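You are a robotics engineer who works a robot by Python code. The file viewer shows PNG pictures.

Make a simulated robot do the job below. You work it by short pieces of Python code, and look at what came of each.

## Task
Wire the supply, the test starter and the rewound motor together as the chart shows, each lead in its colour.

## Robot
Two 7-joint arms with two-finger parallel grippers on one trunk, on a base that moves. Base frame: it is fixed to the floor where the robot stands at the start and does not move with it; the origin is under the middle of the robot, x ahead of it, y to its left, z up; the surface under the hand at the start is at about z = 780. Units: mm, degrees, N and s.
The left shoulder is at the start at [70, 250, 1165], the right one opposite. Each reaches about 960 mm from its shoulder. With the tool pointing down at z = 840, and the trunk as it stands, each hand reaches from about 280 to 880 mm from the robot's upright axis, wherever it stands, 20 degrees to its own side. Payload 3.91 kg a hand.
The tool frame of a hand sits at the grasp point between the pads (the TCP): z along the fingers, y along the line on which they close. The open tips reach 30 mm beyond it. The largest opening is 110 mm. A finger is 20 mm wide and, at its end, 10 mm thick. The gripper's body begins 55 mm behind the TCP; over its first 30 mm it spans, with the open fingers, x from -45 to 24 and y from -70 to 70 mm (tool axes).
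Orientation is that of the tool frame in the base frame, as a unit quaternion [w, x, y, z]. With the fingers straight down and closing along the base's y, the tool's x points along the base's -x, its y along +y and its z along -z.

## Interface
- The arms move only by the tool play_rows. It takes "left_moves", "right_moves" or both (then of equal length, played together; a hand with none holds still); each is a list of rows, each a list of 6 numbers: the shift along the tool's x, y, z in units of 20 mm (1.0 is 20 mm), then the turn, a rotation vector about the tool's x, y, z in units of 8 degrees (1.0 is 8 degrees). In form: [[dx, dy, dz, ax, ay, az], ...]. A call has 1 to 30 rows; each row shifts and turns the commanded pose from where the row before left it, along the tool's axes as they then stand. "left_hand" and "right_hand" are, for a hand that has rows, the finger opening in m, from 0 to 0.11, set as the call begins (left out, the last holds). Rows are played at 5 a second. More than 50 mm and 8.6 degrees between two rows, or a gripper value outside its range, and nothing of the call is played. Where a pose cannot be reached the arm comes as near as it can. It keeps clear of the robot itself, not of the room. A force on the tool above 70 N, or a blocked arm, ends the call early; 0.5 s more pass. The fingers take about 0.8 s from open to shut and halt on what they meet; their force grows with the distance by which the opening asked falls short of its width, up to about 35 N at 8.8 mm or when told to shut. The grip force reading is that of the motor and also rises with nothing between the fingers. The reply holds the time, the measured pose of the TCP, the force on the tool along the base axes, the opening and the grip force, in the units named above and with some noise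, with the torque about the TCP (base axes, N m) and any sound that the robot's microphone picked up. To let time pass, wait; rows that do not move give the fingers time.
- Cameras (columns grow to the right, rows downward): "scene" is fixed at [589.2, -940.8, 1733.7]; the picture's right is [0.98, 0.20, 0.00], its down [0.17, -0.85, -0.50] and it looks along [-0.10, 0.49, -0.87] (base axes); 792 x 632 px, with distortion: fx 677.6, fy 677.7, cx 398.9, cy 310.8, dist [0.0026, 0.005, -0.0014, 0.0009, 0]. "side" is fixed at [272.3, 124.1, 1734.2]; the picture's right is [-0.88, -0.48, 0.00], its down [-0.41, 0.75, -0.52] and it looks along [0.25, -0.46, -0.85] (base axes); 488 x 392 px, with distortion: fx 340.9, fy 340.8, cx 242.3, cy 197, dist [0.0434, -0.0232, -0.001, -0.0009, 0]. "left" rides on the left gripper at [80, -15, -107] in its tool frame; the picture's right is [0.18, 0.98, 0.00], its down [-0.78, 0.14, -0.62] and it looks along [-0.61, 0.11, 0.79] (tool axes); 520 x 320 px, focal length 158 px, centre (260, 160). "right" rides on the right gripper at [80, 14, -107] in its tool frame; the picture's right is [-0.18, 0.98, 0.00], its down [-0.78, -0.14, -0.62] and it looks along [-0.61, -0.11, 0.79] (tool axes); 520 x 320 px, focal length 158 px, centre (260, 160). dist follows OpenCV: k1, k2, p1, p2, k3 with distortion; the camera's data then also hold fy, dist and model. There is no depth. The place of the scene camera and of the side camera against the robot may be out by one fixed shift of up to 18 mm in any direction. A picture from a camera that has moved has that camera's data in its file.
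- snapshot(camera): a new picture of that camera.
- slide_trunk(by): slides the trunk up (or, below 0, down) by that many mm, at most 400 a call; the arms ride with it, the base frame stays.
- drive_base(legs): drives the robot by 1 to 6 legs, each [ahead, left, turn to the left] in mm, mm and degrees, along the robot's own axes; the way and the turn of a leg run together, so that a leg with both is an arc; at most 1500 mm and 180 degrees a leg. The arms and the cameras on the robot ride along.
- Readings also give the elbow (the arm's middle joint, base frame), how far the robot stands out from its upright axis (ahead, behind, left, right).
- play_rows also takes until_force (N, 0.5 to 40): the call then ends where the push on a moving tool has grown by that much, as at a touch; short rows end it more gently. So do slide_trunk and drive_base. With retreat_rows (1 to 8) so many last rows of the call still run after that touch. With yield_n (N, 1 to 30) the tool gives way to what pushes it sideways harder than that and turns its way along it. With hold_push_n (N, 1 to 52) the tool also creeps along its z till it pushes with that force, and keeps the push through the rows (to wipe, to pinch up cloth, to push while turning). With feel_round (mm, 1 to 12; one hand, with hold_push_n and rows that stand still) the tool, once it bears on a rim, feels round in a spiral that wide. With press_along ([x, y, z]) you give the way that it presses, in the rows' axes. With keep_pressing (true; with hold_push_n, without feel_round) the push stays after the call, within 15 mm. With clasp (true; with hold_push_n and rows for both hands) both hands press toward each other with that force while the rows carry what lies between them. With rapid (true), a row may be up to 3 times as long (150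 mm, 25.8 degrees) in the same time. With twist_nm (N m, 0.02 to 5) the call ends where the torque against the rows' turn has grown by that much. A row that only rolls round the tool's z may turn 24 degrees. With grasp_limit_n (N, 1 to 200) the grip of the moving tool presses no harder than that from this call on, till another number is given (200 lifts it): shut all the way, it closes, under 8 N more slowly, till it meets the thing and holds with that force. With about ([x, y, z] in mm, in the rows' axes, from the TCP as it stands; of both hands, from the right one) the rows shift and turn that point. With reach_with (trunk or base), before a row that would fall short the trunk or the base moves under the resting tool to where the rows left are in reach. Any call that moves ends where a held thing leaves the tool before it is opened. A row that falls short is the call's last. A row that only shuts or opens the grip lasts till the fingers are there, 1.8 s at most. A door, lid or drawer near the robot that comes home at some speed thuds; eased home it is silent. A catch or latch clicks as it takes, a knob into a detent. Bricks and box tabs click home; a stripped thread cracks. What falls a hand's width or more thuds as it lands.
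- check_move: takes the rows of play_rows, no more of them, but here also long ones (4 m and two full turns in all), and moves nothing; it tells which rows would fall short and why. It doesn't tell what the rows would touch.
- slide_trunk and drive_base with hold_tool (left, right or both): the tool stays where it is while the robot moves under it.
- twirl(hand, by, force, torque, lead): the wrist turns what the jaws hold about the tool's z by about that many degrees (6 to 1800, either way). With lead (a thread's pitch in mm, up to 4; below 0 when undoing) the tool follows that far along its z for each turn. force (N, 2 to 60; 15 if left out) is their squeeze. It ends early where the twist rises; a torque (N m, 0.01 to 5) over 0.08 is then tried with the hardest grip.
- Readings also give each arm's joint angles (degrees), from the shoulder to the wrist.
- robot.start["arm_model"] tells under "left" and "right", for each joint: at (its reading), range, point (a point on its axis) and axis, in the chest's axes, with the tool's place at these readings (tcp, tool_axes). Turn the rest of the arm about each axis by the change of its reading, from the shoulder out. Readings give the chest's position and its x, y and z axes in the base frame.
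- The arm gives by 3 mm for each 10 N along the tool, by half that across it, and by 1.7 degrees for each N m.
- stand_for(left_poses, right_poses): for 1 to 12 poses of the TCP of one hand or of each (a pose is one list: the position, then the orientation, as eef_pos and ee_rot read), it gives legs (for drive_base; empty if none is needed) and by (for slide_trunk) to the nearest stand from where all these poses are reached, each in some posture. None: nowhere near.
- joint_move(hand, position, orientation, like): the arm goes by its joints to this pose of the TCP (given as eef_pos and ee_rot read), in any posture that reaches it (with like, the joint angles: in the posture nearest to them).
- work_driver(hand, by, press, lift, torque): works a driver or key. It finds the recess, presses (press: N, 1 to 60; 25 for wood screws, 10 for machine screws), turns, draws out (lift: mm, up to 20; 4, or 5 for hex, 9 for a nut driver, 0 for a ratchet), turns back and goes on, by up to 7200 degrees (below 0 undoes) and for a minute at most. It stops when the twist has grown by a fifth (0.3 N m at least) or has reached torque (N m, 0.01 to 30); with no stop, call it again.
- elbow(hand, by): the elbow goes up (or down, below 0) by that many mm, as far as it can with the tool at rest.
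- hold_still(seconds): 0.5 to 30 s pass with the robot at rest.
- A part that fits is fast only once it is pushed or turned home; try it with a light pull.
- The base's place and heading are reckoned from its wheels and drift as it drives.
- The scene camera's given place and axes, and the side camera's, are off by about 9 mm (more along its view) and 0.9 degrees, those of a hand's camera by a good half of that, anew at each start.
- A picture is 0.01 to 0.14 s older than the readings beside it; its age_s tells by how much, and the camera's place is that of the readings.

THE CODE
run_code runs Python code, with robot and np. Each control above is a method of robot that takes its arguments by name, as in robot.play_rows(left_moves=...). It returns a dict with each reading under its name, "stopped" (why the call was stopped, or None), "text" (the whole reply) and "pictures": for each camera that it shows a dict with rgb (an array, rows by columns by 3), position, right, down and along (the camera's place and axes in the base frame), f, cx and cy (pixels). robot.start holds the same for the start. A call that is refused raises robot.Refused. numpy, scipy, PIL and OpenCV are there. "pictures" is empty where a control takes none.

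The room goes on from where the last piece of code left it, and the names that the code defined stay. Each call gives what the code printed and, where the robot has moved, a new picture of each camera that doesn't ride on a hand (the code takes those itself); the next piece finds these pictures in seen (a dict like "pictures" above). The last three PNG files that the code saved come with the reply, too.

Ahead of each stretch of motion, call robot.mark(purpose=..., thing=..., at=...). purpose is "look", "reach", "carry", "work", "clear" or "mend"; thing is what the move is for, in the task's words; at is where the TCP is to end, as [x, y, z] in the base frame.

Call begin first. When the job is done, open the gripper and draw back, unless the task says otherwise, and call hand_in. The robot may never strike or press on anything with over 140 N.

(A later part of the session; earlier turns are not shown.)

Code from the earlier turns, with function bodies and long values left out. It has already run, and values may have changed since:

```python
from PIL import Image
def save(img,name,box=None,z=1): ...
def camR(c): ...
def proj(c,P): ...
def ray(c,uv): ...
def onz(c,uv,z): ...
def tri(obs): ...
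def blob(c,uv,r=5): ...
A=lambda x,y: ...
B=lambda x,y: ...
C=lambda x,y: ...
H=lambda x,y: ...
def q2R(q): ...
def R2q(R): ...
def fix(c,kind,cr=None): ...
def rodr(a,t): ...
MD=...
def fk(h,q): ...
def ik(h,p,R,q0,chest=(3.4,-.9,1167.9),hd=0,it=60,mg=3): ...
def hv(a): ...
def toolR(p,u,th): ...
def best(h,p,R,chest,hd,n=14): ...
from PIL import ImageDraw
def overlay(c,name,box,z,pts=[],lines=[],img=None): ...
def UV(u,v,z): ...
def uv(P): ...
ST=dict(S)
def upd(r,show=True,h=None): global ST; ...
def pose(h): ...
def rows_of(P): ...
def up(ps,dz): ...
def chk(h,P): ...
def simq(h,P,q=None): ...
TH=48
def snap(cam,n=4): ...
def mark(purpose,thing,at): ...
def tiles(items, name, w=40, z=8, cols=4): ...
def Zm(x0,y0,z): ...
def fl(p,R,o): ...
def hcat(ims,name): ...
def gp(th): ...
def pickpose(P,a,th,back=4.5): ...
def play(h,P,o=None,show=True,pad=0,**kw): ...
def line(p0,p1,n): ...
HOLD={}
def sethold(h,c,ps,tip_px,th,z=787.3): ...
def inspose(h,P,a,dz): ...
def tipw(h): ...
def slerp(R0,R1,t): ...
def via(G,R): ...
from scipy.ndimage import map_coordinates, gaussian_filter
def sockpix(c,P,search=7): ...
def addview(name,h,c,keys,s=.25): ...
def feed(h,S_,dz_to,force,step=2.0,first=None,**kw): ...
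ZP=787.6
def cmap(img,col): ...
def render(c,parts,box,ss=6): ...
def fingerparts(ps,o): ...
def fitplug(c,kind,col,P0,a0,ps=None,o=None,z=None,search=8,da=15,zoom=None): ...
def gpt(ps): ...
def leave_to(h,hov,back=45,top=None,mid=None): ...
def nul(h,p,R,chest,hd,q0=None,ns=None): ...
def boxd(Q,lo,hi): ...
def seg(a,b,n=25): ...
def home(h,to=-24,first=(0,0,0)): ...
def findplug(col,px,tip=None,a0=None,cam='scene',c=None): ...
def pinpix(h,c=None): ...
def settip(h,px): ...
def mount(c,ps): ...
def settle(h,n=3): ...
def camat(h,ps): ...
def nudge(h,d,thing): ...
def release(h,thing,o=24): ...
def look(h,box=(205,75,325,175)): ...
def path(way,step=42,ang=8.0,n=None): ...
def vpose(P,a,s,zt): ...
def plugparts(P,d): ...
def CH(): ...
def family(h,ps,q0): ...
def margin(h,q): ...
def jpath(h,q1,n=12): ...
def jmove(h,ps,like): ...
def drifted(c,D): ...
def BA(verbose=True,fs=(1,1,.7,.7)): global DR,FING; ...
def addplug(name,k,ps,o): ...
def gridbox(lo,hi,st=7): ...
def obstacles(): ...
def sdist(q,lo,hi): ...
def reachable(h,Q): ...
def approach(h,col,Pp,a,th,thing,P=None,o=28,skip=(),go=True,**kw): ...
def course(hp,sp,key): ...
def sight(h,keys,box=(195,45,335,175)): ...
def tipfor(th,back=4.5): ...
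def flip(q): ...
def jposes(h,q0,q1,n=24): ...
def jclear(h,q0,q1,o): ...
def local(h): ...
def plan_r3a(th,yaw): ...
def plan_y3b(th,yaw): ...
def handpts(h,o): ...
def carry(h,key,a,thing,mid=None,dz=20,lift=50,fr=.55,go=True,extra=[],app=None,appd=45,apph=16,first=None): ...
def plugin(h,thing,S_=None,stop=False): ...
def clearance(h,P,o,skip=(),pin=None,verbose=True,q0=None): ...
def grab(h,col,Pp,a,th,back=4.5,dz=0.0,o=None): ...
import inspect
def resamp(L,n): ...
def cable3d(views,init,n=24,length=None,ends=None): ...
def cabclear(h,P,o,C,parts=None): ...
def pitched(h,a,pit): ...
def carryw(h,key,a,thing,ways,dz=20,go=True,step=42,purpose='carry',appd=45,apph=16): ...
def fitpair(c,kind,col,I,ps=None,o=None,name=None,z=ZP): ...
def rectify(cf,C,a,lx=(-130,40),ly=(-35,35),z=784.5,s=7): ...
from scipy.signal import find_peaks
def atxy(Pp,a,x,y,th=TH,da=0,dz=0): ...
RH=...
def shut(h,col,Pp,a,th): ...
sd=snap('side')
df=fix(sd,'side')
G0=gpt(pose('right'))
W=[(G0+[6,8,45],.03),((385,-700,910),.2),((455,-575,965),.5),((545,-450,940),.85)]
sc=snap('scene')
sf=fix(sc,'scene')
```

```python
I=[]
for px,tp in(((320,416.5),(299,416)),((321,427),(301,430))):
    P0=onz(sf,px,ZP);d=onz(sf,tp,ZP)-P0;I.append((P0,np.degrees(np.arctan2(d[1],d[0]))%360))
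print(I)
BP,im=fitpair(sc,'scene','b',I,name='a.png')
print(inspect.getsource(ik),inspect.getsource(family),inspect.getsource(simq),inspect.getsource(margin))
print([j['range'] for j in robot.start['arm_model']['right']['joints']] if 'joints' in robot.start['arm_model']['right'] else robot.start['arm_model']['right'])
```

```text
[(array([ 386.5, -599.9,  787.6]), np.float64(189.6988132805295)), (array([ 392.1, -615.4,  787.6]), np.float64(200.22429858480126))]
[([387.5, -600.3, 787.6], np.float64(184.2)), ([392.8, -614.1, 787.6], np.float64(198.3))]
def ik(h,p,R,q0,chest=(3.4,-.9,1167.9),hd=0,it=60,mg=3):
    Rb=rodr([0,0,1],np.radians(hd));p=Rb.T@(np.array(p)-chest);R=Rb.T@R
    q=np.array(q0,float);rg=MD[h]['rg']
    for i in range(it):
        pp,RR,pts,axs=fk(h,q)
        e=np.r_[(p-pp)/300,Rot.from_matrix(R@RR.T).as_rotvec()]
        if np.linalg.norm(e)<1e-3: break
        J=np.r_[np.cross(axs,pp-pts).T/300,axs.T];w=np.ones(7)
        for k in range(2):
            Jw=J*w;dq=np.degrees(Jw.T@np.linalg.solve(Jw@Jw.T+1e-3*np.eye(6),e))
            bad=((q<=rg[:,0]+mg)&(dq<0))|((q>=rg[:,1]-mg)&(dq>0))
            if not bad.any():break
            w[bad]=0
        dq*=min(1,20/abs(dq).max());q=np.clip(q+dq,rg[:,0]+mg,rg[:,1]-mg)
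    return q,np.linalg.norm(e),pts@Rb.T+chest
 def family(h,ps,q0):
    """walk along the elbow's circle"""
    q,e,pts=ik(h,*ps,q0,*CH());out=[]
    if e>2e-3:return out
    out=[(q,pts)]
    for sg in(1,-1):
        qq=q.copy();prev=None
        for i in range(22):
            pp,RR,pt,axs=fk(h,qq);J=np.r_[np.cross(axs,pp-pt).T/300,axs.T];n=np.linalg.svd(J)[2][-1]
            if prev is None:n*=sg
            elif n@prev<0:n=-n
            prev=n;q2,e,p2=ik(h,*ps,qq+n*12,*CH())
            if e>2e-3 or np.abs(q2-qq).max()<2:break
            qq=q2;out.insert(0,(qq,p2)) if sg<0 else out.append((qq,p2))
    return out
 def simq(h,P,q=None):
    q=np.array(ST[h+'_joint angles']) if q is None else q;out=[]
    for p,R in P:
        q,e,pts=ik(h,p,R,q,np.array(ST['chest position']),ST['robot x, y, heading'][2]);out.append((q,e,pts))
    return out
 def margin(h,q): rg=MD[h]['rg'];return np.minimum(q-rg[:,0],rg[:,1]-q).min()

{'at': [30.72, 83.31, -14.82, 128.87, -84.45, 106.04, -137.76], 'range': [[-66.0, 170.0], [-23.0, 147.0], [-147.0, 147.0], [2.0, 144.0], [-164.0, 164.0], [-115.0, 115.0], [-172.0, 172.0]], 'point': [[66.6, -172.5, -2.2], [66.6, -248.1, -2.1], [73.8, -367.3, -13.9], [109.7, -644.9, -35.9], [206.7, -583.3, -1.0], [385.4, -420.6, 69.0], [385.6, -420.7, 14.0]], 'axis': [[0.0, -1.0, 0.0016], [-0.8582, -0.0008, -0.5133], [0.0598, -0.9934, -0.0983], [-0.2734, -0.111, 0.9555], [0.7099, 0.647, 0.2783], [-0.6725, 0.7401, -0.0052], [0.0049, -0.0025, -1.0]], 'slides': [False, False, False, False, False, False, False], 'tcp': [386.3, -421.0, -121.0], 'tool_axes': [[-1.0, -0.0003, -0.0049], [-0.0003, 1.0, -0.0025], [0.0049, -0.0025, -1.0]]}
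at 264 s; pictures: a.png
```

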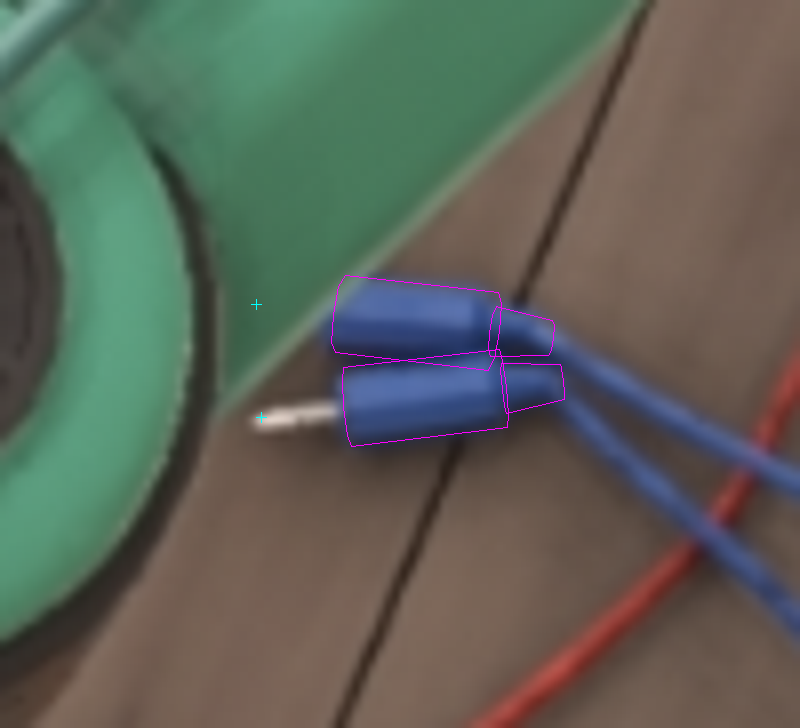

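```python
def postures(h,ps,seeds=None,n=40,show=True):
    rng=np.random.default_rng(0);rg=MD[h]['rg'];out=[]
    for i in range(n):
        q0=rg[:,0]+(rg[:,1]-rg[:,0])*(.15+.7*rng.random(7));q,e,pts=ik(h,*ps,q0,*CH(),it=120)
        if e<2e-3 and all(np.abs(q-o[0]).max()>25 for o in out): out.append((q,pts))
    out.sort(key=lambda o:-margin(h,o[0]))
    if show:
        for q,pts in out[:8]: print('   ',q.round().astype(int).tolist(),'margin %.0f'%margin(h,q),'elbow',pts[3].round(),'wrist',pts[5].round())
    return out
for a,th in ((187,48),(187,40),(198,48),(198,40),(170,48),(215,48)):
    print(a,th);postures('right',pickpose(BP[0][0],a,th))
```

```text
187 48
    [84, 65, -118, 104, 105, -99, 30] margin 16 elbow [ 304. -779. 1133.] wrist [ 547. -581.  937.]
    [97, -18, 136, 104, -144, -61, -55] margin 5 elbow [ 505. -318. 1194.] wrist [ 548. -581.  937.]
    [59, 67, -86, 104, 97, -110, 33] margin 5 elbow [ 271. -786. 1073.] wrist [ 548. -581.  937.]
    [95, -19, 133, 104, 39, 63, 122] margin 4 elbow [ 502. -307. 1182.] wrist [ 548. -581.  937.]
    [57, 67, -83, 104, -84, 112, -147] margin 3 elbow [ 267. -785. 1066.] wrist [ 548. -581.  937.]
    [102, 57, -144, 104, -67, 88, -154] margin 3 elbow [ 346. -754. 1194.] wrist [ 548. -581.  937.]
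187 40
    [83, 69, -114, 109, 99, -96, 32] margin 19 elbow [ 275. -793. 1133.] wrist [ 525. -583.  957.]
    [43, 69, -65, 109, 90, -111, 33] margin 4 elbow [ 233. -793. 1050.] wrist [ 525. -583.  957.]
    [99, -19, 134, 109, -134, -56, -64] margin 4 elbow [ 501. -309. 1204.] wrist [ 525. -583.  957.]
    [40, 69, -62, 109, -91, 112, -147] margin 3 elbow [ 231. -792. 1044.] wrist [ 525. -583.  957.]
    [98, -20, 133, 109, 47, 57, 115] margin 3 elbow [ 500. -304. 1199.] wrist [ 525. -584.  957.]
    [-63, 134, 13, 109, 121, -67, 21] margin 3 elbow [ 377. -712. 1271.] wrist [ 525. -583.  957.]
    [105, 61, -144, 109, -73, 83, -151] margin 3 elbow [ 317. -772. 1199.] wrist [ 525. -584.  957.]
    [105, 61, -144, 109, 107, -83, 29] margin 3 elbow [ 317. -772. 1199.] wrist [ 525. -583.  957.]
198 48
    [100, 56, -141, 107, -74, 91, -156] margin 6 elbow [ 354. -749. 1187.] wrist [ 541. -551.  937.]
    [67, 65, -97, 107, 94, -110, 27] margin 5 elbow [ 291. -779. 1086.] wrist [ 541. -550.  937.]
    [101, -18, 142, 107, 26, 52, 126] margin 5 elbow [ 500. -313. 1218.] wrist [ 541. -551.  937.]
    [101, -19, 142, 107, -153, -52, -54] margin 4 elbow [ 500. -311. 1216.] wrist [ 541. -550.  937.]
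    [65, 65, -93, 107, -87, 111, -153] margin 4 elbow [ 287. -780. 1080.] wrist [ 541. -551.  937.]
198 40
    [78, 68, -109, 111, 93, -100, 27] margin 15 elbow [ 281. -790. 1121.] wrist [ 519. -558.  957.]
    [103, -19, 141, 111, -144, -46, -63] margin 4 elbow [ 497. -312. 1233.] wrist [ 519. -557.  957.]
    [52, 68, -77, 111, 86, -111, 27] margin 4 elbow [ 251. -791. 1063.] wrist [ 519. -558.  957.]
    [104, 59, -143, 111, -78, 85, -155] margin 4 elbow [ 330. -764. 1200.] wrist [ 519. -558.  957.]
    [102, -20, 140, 111, 38, 47, 115] margin 3 elbow [ 496. -304. 1226.] wrist [ 519. -558.  957.]
    [48, 68, -72, 111, -95, 112, -153] margin 3 elbow [ 247. -790. 1055.] wrist [ 519. -558.  957.]
    [-63, 138, 12, 111, 117, -65, 18] margin 3 elbow [ 397. -688. 1282.] wrist [ 519. -558.  957.]
170 48
    [76, 70, -107, 101, -70, 98, -142] margin 17 elbow [ 269. -794. 1117.] wrist [ 546. -628.  937.]
    [93, -15, 129, 101, -134, -73, -53] margin 8 elbow [ 512. -341. 1168.] wrist [ 546. -628.  937.]
    [88, -18, 123, 101, 51, 78, 123] margin 5 elbow [ 506. -321. 1140.] wrist [ 546. -628.  937.]
    [40, 68, -62, 101, -79, 111, -138] margin 4 elbow [ 231. -791. 1043.] wrist [ 546. -628.  937.]
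    [40, 68, -62, 101, 101, -111, 42] margin 4 elbow [ 231. -791. 1043.] wrist [ 546. -628.  937.]
    [103, 62, -144, 101, -59, 85, -148] margin 3 elbow [ 317. -772. 1190.] wrist [ 546. -628.  937.]
    [103, 62, -144, 101, 121, -85, 32] margin 3 elbow [ 317. -772. 1190.] wrist [ 546. -628.  937.]
215 48
    [76, 62, -110, 112, 87, -109, 20] margin 6 elbow [ 318. -769. 1106.] wrist [ 520. -508.  937.]
    [71, 62, -103, 112, -95, 112, -161] margin 3 elbow [ 309. -771. 1091.] wrist [ 520. -508.  937.]
at 264 s; pictures: none, as the robot has not moved
```

```python
Pb,ab=BP[0][0],186.
img,X,Y=rectify(sf,Pb,170,lx=(-110,40),ly=(-25,55),z=789);m=cmap(img,'b')
for x in range(-28,-100,-6):
    pr=gaussian_filter(m[:,np.abs(X-x)<1].mean(1),4);pk=find_peaks(pr,height=.3,prominence=.2)[0];print(x,Y[pk].round(1),np.diff(-Y[pk]).round(1))
Image.fromarray(img.astype(np.uint8)).save('a.png')
sd=snap('side');df=fix(sd,'side');overlay(df,'b.png',(260,100,370,200),9)
```

```text
-28 [0.4] []
-34 [ 5.3 -2.6] [7.9]
-40 [ 7.9 -1.7] [9.6]
-46 [10.6 -0.6] [11.1]
-52 [12.7  0.6] [12.1]
-58 [15.   1.4] [13.6]
-64 [17.4  2.1] [15.3]
-70 [19.6  2.9] [16.7]
-76 [22.   3.6] [18.4]
-82 [24.6  4.6] [20.]
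-88 [27.4  5.7] [21.7]
-94 [30.6  6.9] [23.7]
at 264 s; pictures: a.png, b.png
```

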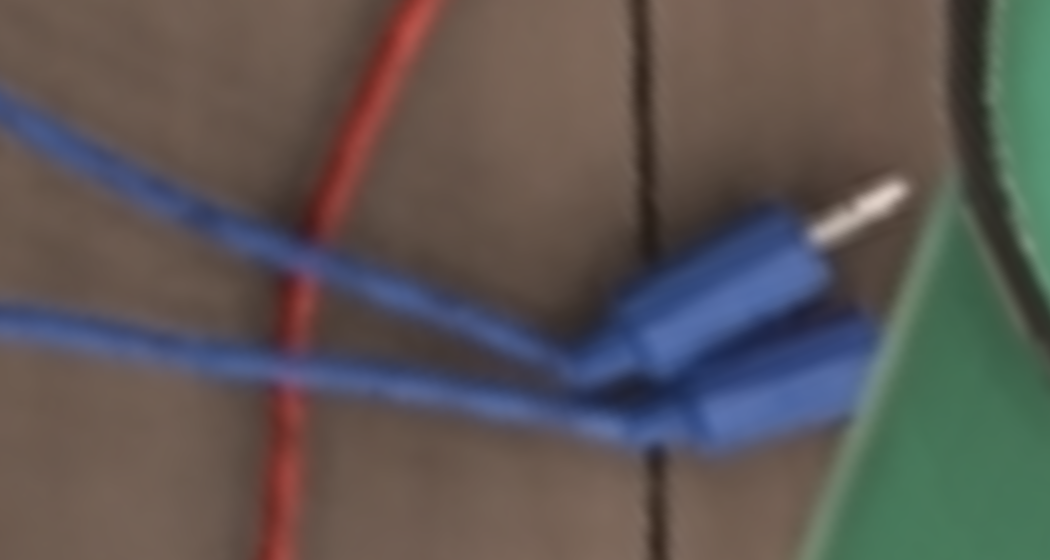

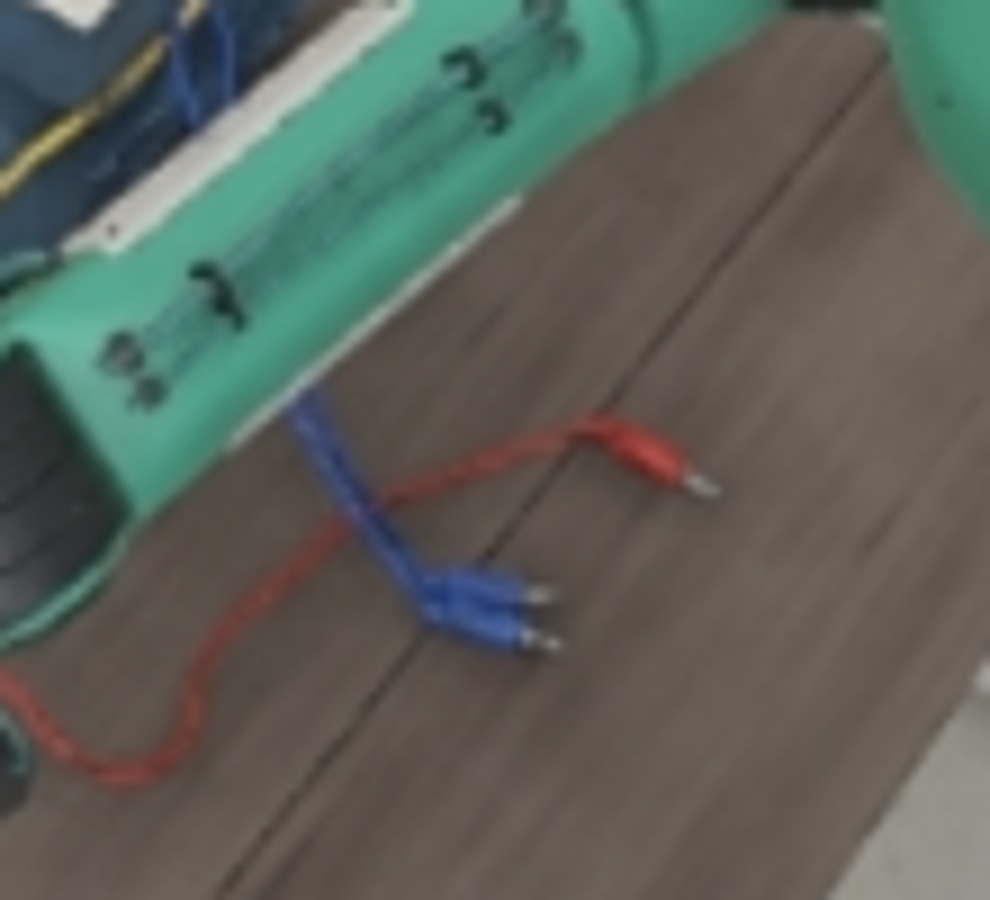

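```python
TB=46
g=atxy(Pb,ab,27.5,0,th=TB);hov=up(g,26)
p0=pose('right');G0=gpt(p0)
P=path([p0,via(G0-p0[1][:,2]*45+[-5,0,3],p0[1]),via((490,-470,915),slerp(p0[1],hov[1],.42)),via((390,-565,860),slerp(p0[1],hov[1],.9)),hov])
ok=clearance('right',P+[g],19,('A1',)) and reachable('right',P+[g]);print([s[0].round().astype(int).tolist() for s in simq('right',P)[::3]],[s[2][5].round().tolist() for s in simq('right',P)[::3]])
if ok:
    release('right','red plug in starter A1',19)
    p0=pose('right');P[0]=p0
    mark('reach','plug of the blue lead',g[0]);r=play('right',P)
    c=settle('right');BH,im=fitpair(c,'right','b',[(Pb,ab),BP[1]],pose('right'),ST['right_opening'],name='a.png');save(c,'b.png',z=2);print(pose('right')[0]-hov[0])
```

```text
NOT CLEAR fingers/neck B1 1@0; tips/bench 1@17; fingers/plug B1 5@0; tips/starter 6@0; tips/plug B1 7@0 | elbow z min 1072 margin 8 min |j6| 75 end [66, 71, -97, 110, 98, -104, 34]
[[70, 51, -89, 122, 30, -75, 83], [73, 57, -87, 134, 38, -83, 84], [78, 65, -84, 134, 70, -86, 69], [79, 70, -85, 128, 92, -96, 56], [74, 72, -91, 119, 101, -105, 44], [69, 73, -96, 112, 100, -107, 35]] [[506.0, -386.0, 1026.0], [448.0, -393.0, 1077.0], [457.0, -445.0, 1123.0], [485.0, -494.0, 1120.0], [515.0, -544.0, 1047.0], [511.0, -585.0, 972.0]]
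at 264 s; pictures: none, as the robot has not moved
```

```python
P=path([p0,via(G0-p0[1][:,2]*45+[-5,1.5,3],p0[1]),via((490,-470,915),slerp(p0[1],hov[1],.42)),via((390,-565,860),slerp(p0[1],hov[1],.9)),hov])
ok=clearance('right',P+[g],17,('A1',)) and reachable('right',P+[g])
if ok:
    release('right','red plug in starter A1',17)
    p0=pose('right');P[0]=p0
    mark('reach','plug of the blue lead',g[0]);r=play('right',P)
    c=settle('right');BH,im=fitpair(c,'right','b',[(Pb,ab),BP[1]],pose('right'),ST['right_opening'],name='a.png');save(c,'b.png',z=2);print(pose('right')[0]-hov[0])
```

```text
clear fingers/neck B1 2@0; tips/bench 1@17; fingers/plug B1 5@0; tips/starter 6@0; tips/plug B1 8@0 | elbow z min 1072 margin 8 min |j6| 75 end [66, 71, -97, 110, 98, -104, 34]
open 17.4 [0.2, -0.2, -0.2] None
right t 268.9 p [376.1, -603.8, 836.7] F [1.4, -0.1, -0.1] open 17.4 grip 0.0 q [66, 73, -93, 112, 99, -107, 35]
{"right joints allow a turn about the tool's z of": [130.0, -200.0], 'stops so far': '1, the hardest at 85 N'}
[([384.8, -600.0, 787.6], np.float64(191.2)), ([391.6, -613.7, 787.6], np.float64(201.0))]
[2.1 0.4 1.4]
at 269 s; pictures: scene, side, a.png, b.png
```

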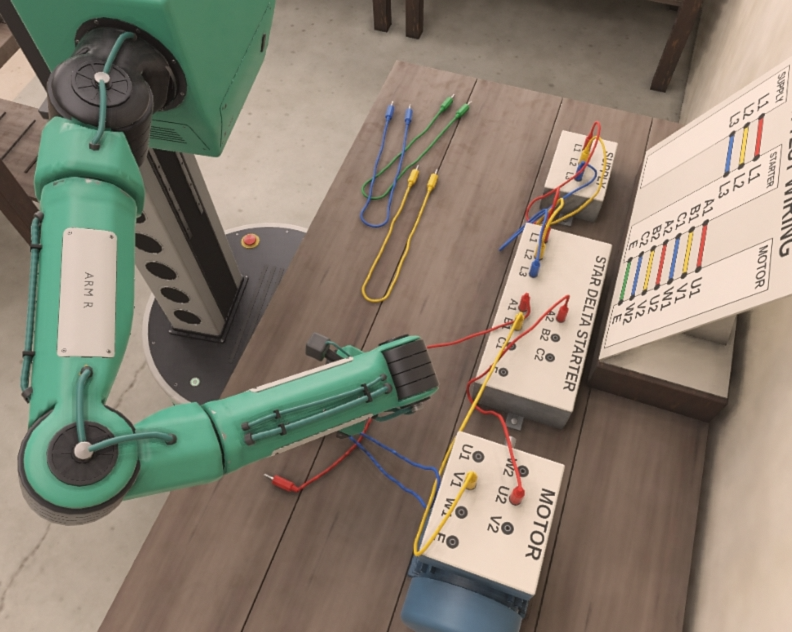

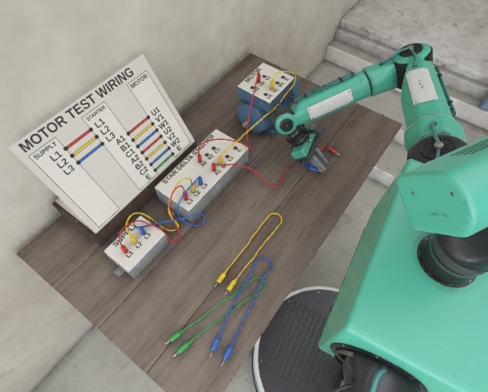

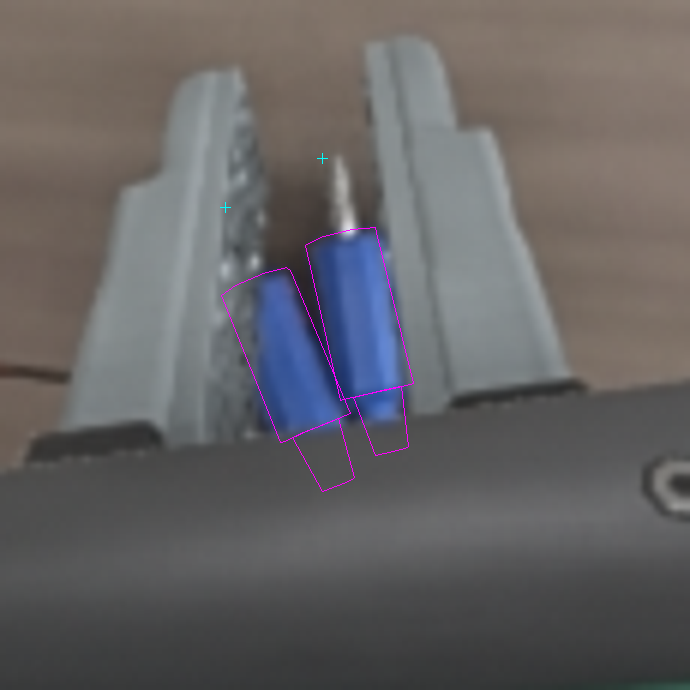

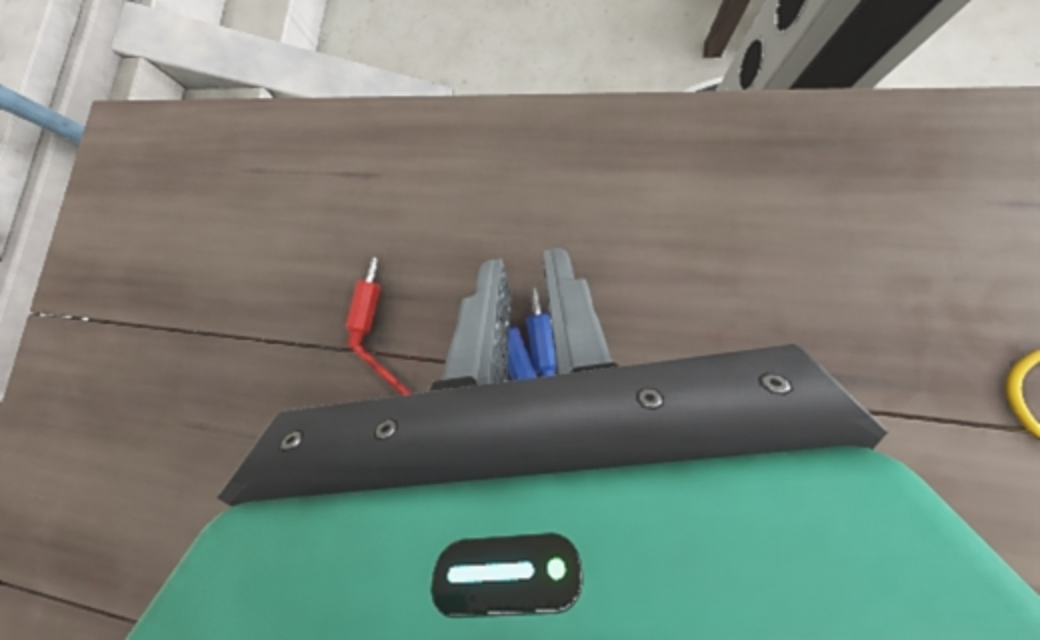

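```python
cf=fix(c,'right');img,X,Y=rectify(cf,Pb,186,lx=(-30,45),ly=(-20,35),z=ZP,s=12)
im=Image.fromarray(img.astype(np.uint8));d=ImageDraw.Draw(im)
for x in range(-20,45,10): d.line([((x+30)*12,0),((x+30)*12,20)],fill=(255,0,255));d.text(((x+30)*12+3,22),str(x),fill=(255,0,255))
d.line([(0,35*12),(75*12,35*12)],fill=(0,255,255))
for y in range(-10,35,10): d.line([(0,(35-y)*12),(20,(35-y)*12)],fill=(255,0,255));d.text((22,(35-y)*12),str(y),fill=(255,0,255))
im.save('a.png')
```

```text
at 269 s; pictures: a.png
```

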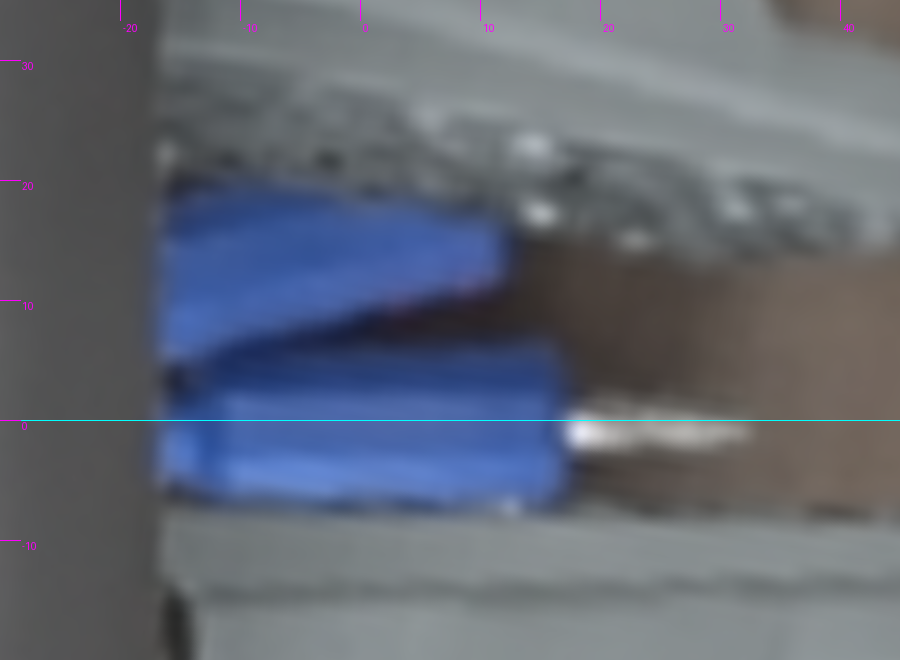

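```python
Pb2=Pb+hv(186)*2-hv(276)*.7
g=atxy(Pb2,186,27.3,0,th=TB,dz=-.3);p0=pose('right')
P=path([p0,up(g,10),g],step=15)
Pn=Pb2+[-2,24,0];an=169
g2=atxy(Pn,an,27.3,0,th=TB,dz=.2)
if clearance('right',P+[g2],11):
    mark('mend','two blue plugs lying together',g2[0]);r=play('right',P,o=11.5)
    r=upd(robot.play_rows(right_moves=[[0]*6],right_hand=0.0),False);print(r['right_opening'],r['right_ft_force'])
    c=settle('right');save(c,'b.png',(200,90,330,200),8)
    if 1.0<r['right_opening']<6:
        p0=pose('right');g2=(g2[0]+[0,0,p0[0][2]-g[0][2]],g2[1])
        r=play('right',path([p0,g2],step=14,ang=6))
        c=settle('right');save(c,'c.png',(160,90,330,200),6)
```

```text
clear tips/bench 1@5; fingers/bench 15@5; body/bench 30@5; forearm/motor body 45@6; forearm/motor 49@6 | elbow z min 1096 margin 7 min |j6| 97 end [63, 73, -93, 110, 106, -97, 46]
right t 270.3 p [370.6, -602.4, 808.2] F [0.3, 0.3, 0.6] open 11.6 grip 0.1 q [64, 72, -94, 110, 97, -104, 34]
{"right joints allow a turn about the tool's z of": [130.0, -200.0], 'stops so far': '1, the hardest at 85 N'}
2.2 [0.0, -0.8, 0.4]
right t 272.5 p [371.2, -574.9, 809.2] F [0.0, 0.0, 1.1] open 2.2 grip 35.0 q [64, 73, -94, 110, 106, -97, 46]
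{"right joints allow a turn about the tool's z of": [120.0, -220.0], 'stops so far': '1, the hardest at 85 N'}
at 273 s; pictures: scene, side, b.png, c.png
```

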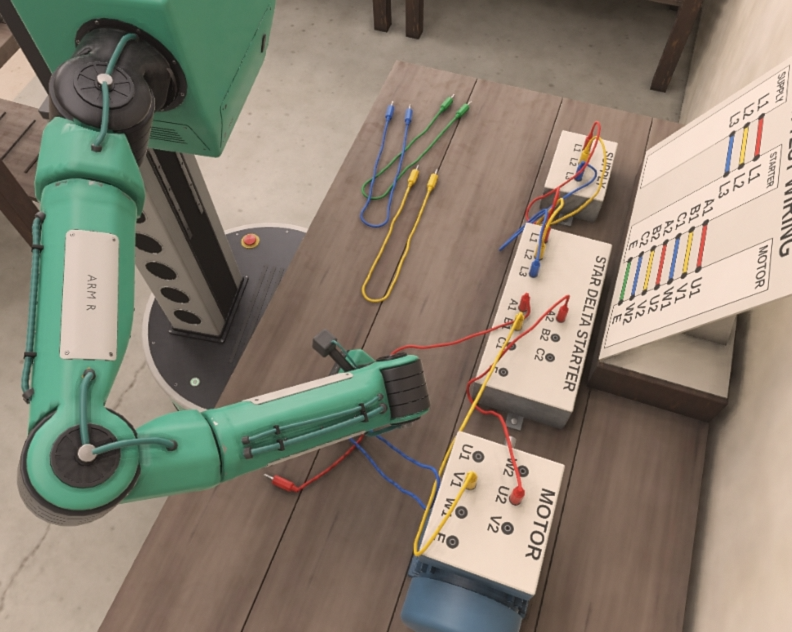

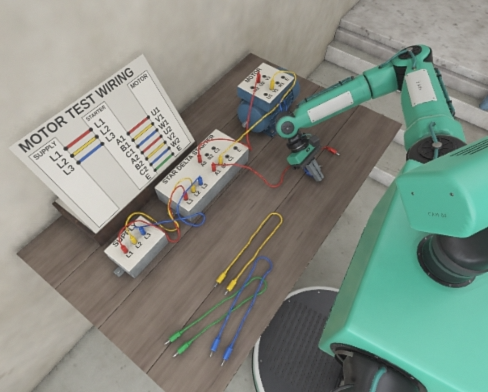

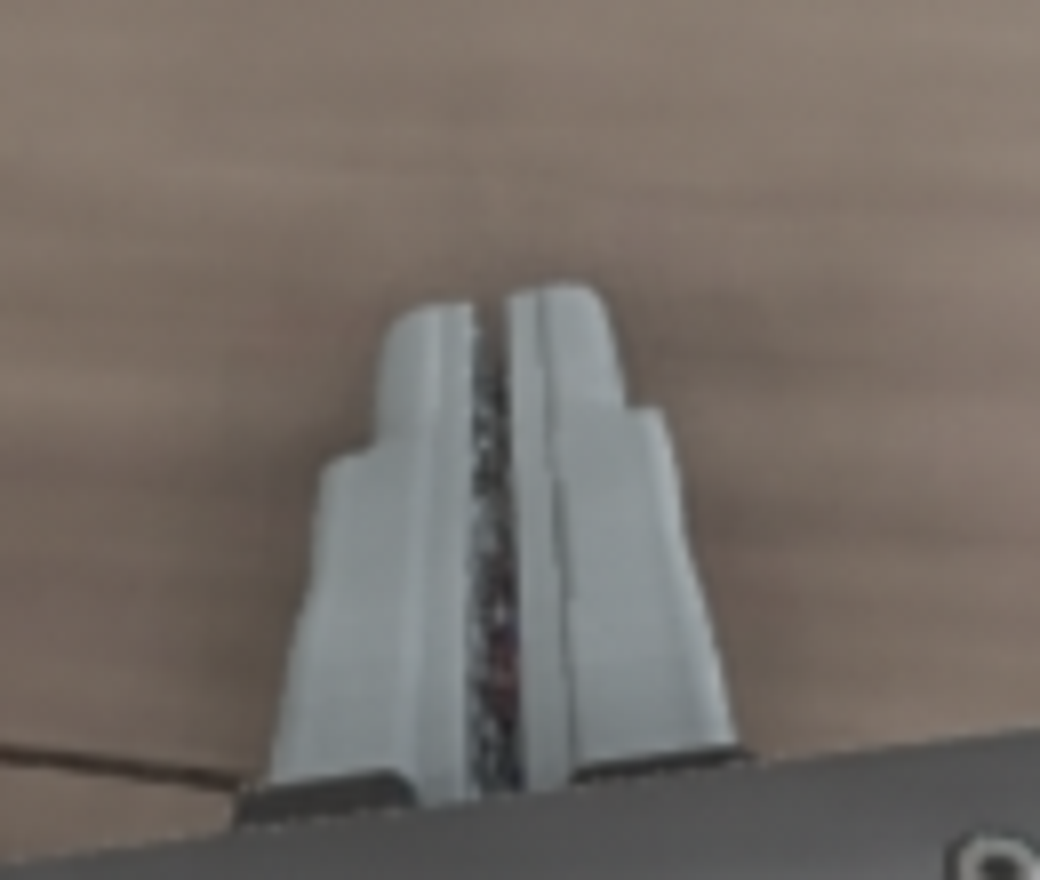

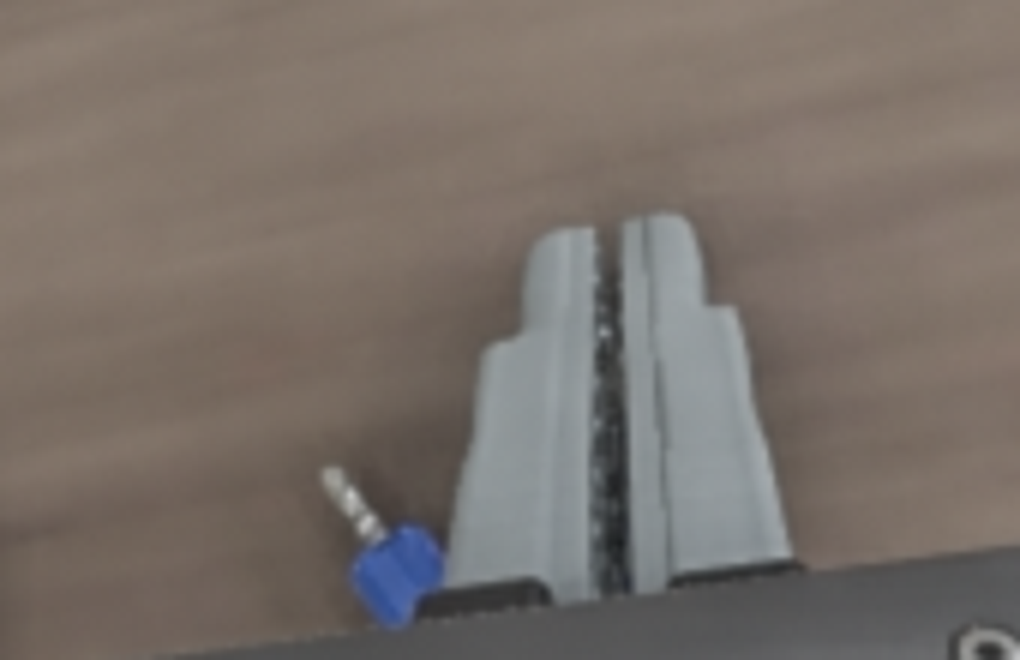

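```python
r=upd(robot.play_rows(right_moves=[[0]*6],right_hand=0.023),False)
c=settle('right');Ph,ah,im=fitplug(c,'right','b',Pn,an,pose('right'),23,search=2,da=4);im.save('a.png');print(Pn,an);save(c,'b.png',(160,90,330,200),6)
```

```text
right b plug [ 387.5 -577.2  787.6] dir 166.3 fill 0.92
[ 383.4 -575.8  787.6] 169
at 273 s; pictures: scene, side, a.png, b.png
```

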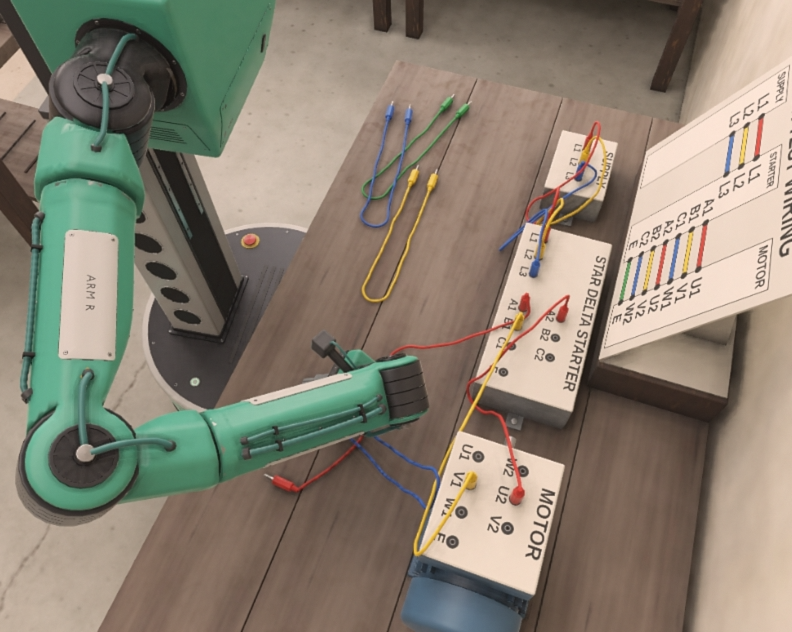

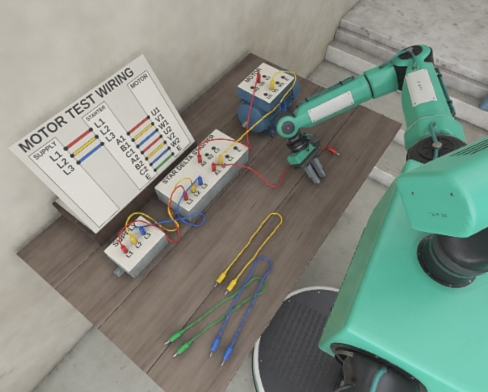

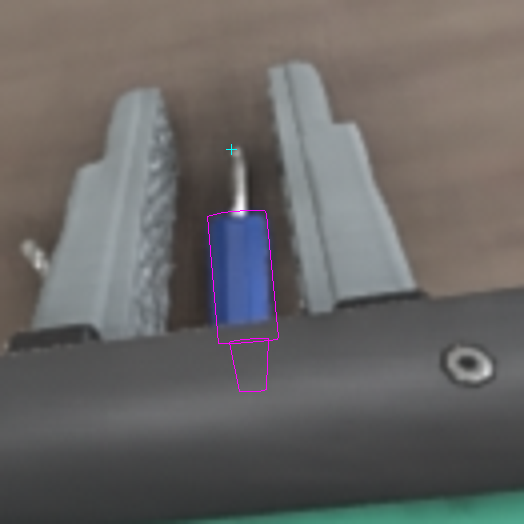

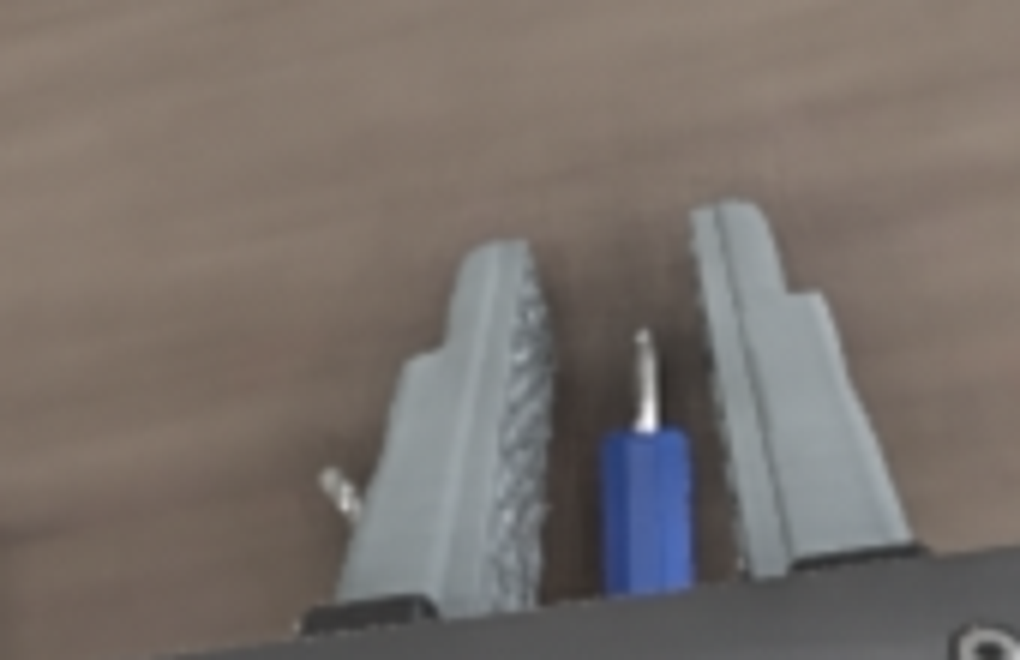

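```python
mark('reach','plug of the blue lead',atxy(Ph,165.5,-4.5,0,th=TB)[0])
print(grab('right','b',Ph,165.5,TB,back=4.5,dz=-0.2))
sc=snap('scene');sf=fix(sc,'scene');overlay(sf,'b.png',(440,280,580,440),7)
```

```text
NOT CLEAR forearm/motor body 9@6; forearm/motor 11@6; tips/bench 1@6; fingers/bench 15@6; body/bench 30@6 | elbow z min 1096 margin 17 min |j6| 97 end [65, 70, -93, 103, 109, -98, 45]
None
at 273 s; pictures: b.png
```

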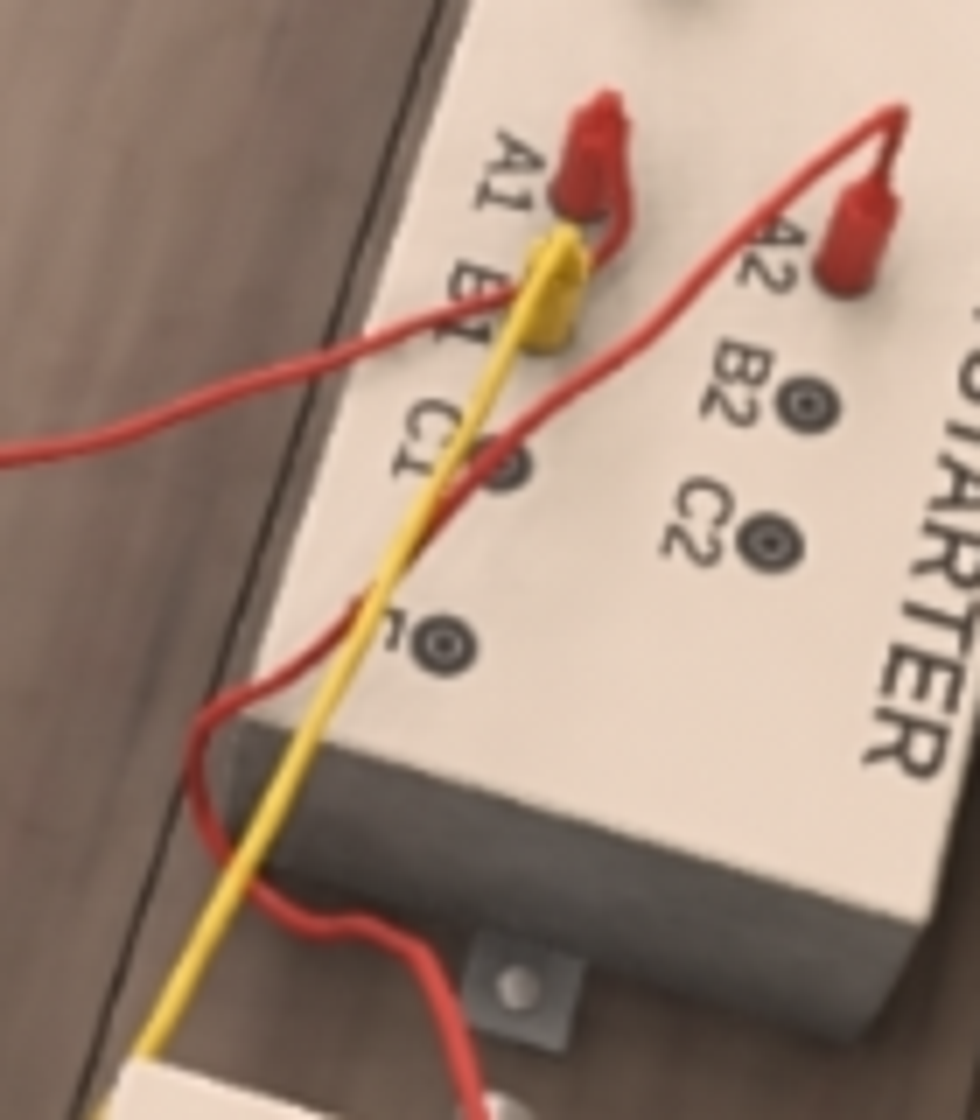

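```python
TB=44
mark('reach','plug of the blue lead',atxy(Ph,176.5,-4.5,0,th=TB)[0])
g=atxy(Ph,176.5,-4.5,0,th=TB);clearance('right',path([pose('right'),g],step=16),23)
print(grab('right','b',Ph,176.5,TB,back=4.5,dz=-0.2))
```

```text
clear tips/bench 1@1; fingers/bench 15@0; forearm/motor body 28@6; forearm/motor 31@6; body/bench 30@0 | elbow z min 1094 margin 14 min |j6| 97 end [66, 68, -94, 106, 103, -101, 41]
F [0.3, 0.4, 0.3]
open 11.3 F [-0.24, -0.07, 0.8] aim err [-0.5  0.8 -0.8] z [-0.  -0.1 -0.8]
right b plug [ 389.  -577.4  787.1] dir 175.1 fill 0.99
tip in tool [17.9 -0.1 48.7] dir off -1.3814385486921879
True
at 275 s; pictures: scene, side, c.png
```

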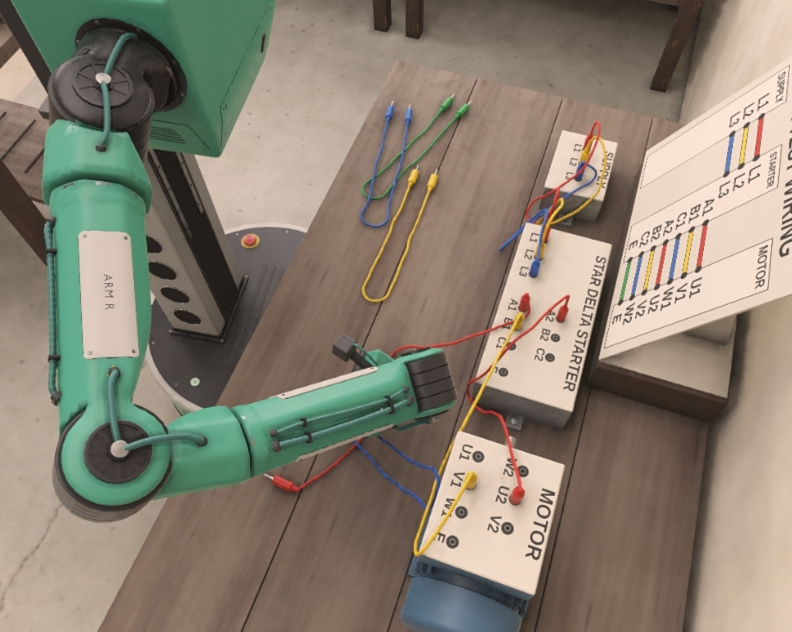

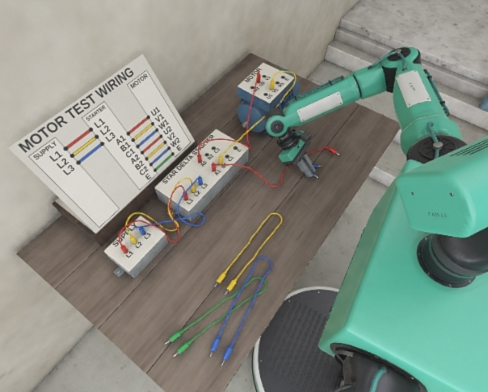

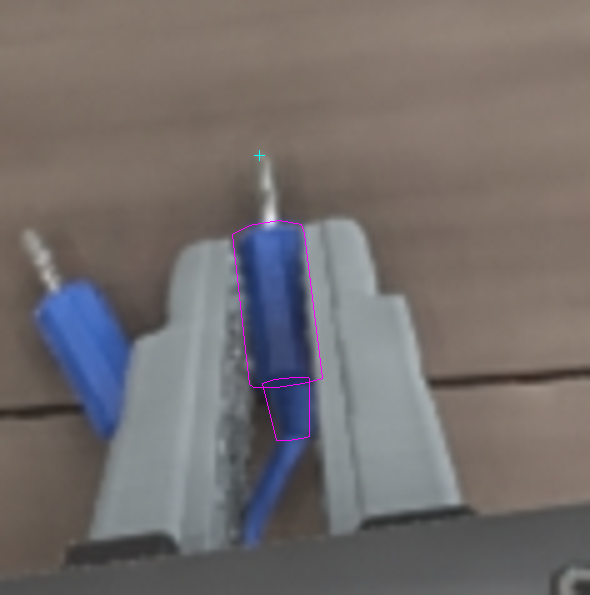

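```python
G0=gpt(pose('right'))
W=[(G0+[2,4,36],.06),((450,-535,868),.42),((530,-472,902),.84)]
if carryw('right','C1',173,'blue lead to starter C1',W,dz=13,appd=42,apph=5):
    sight('right',['C1','E','B2','C2'])
```

```text
clear plug/bench 6@0; plug/starter 13@16; tips/plug B1 11@16; fingers/bench 15@0; tips/bench 13@1 | elbow z min 1091 margin 5 min |j6| 73 end [70, 61, -88, 126, 27, -73, 82]
16 rows
right t 278.7 p [620.5, -459.8, 909.0] F [0.5, 0.2, 0.0] open 11.3 grip 35.6 q [70, 61, -87, 127, 27, -73, 82]
{"right joints allow a turn about the tool's z of": [180.0, -280.0], 'stops so far': '1, the hardest at 85 N'}
C1 shift [-0.3 -0.6] contrast 114 r 6.8 sd 0.13
E shift [-0.6 -0.6] contrast 112 r 6.7 sd 0.17
B2 shift [ 0.2 -0.3] contrast 38 r 7.0 sd 0.24
C2 shift [-0.5 -0.5] contrast 63 r 6.7 sd 0.26
pin px [259.3 111.6] tip in tool [17.4 -0.3 48.2] cost 21.1
pin fit taken
tip-socket [-0.5  0.6 14. ] drift [0.1 0.4 0.7]
at 281 s; pictures: scene, side, a.png, b.png
```

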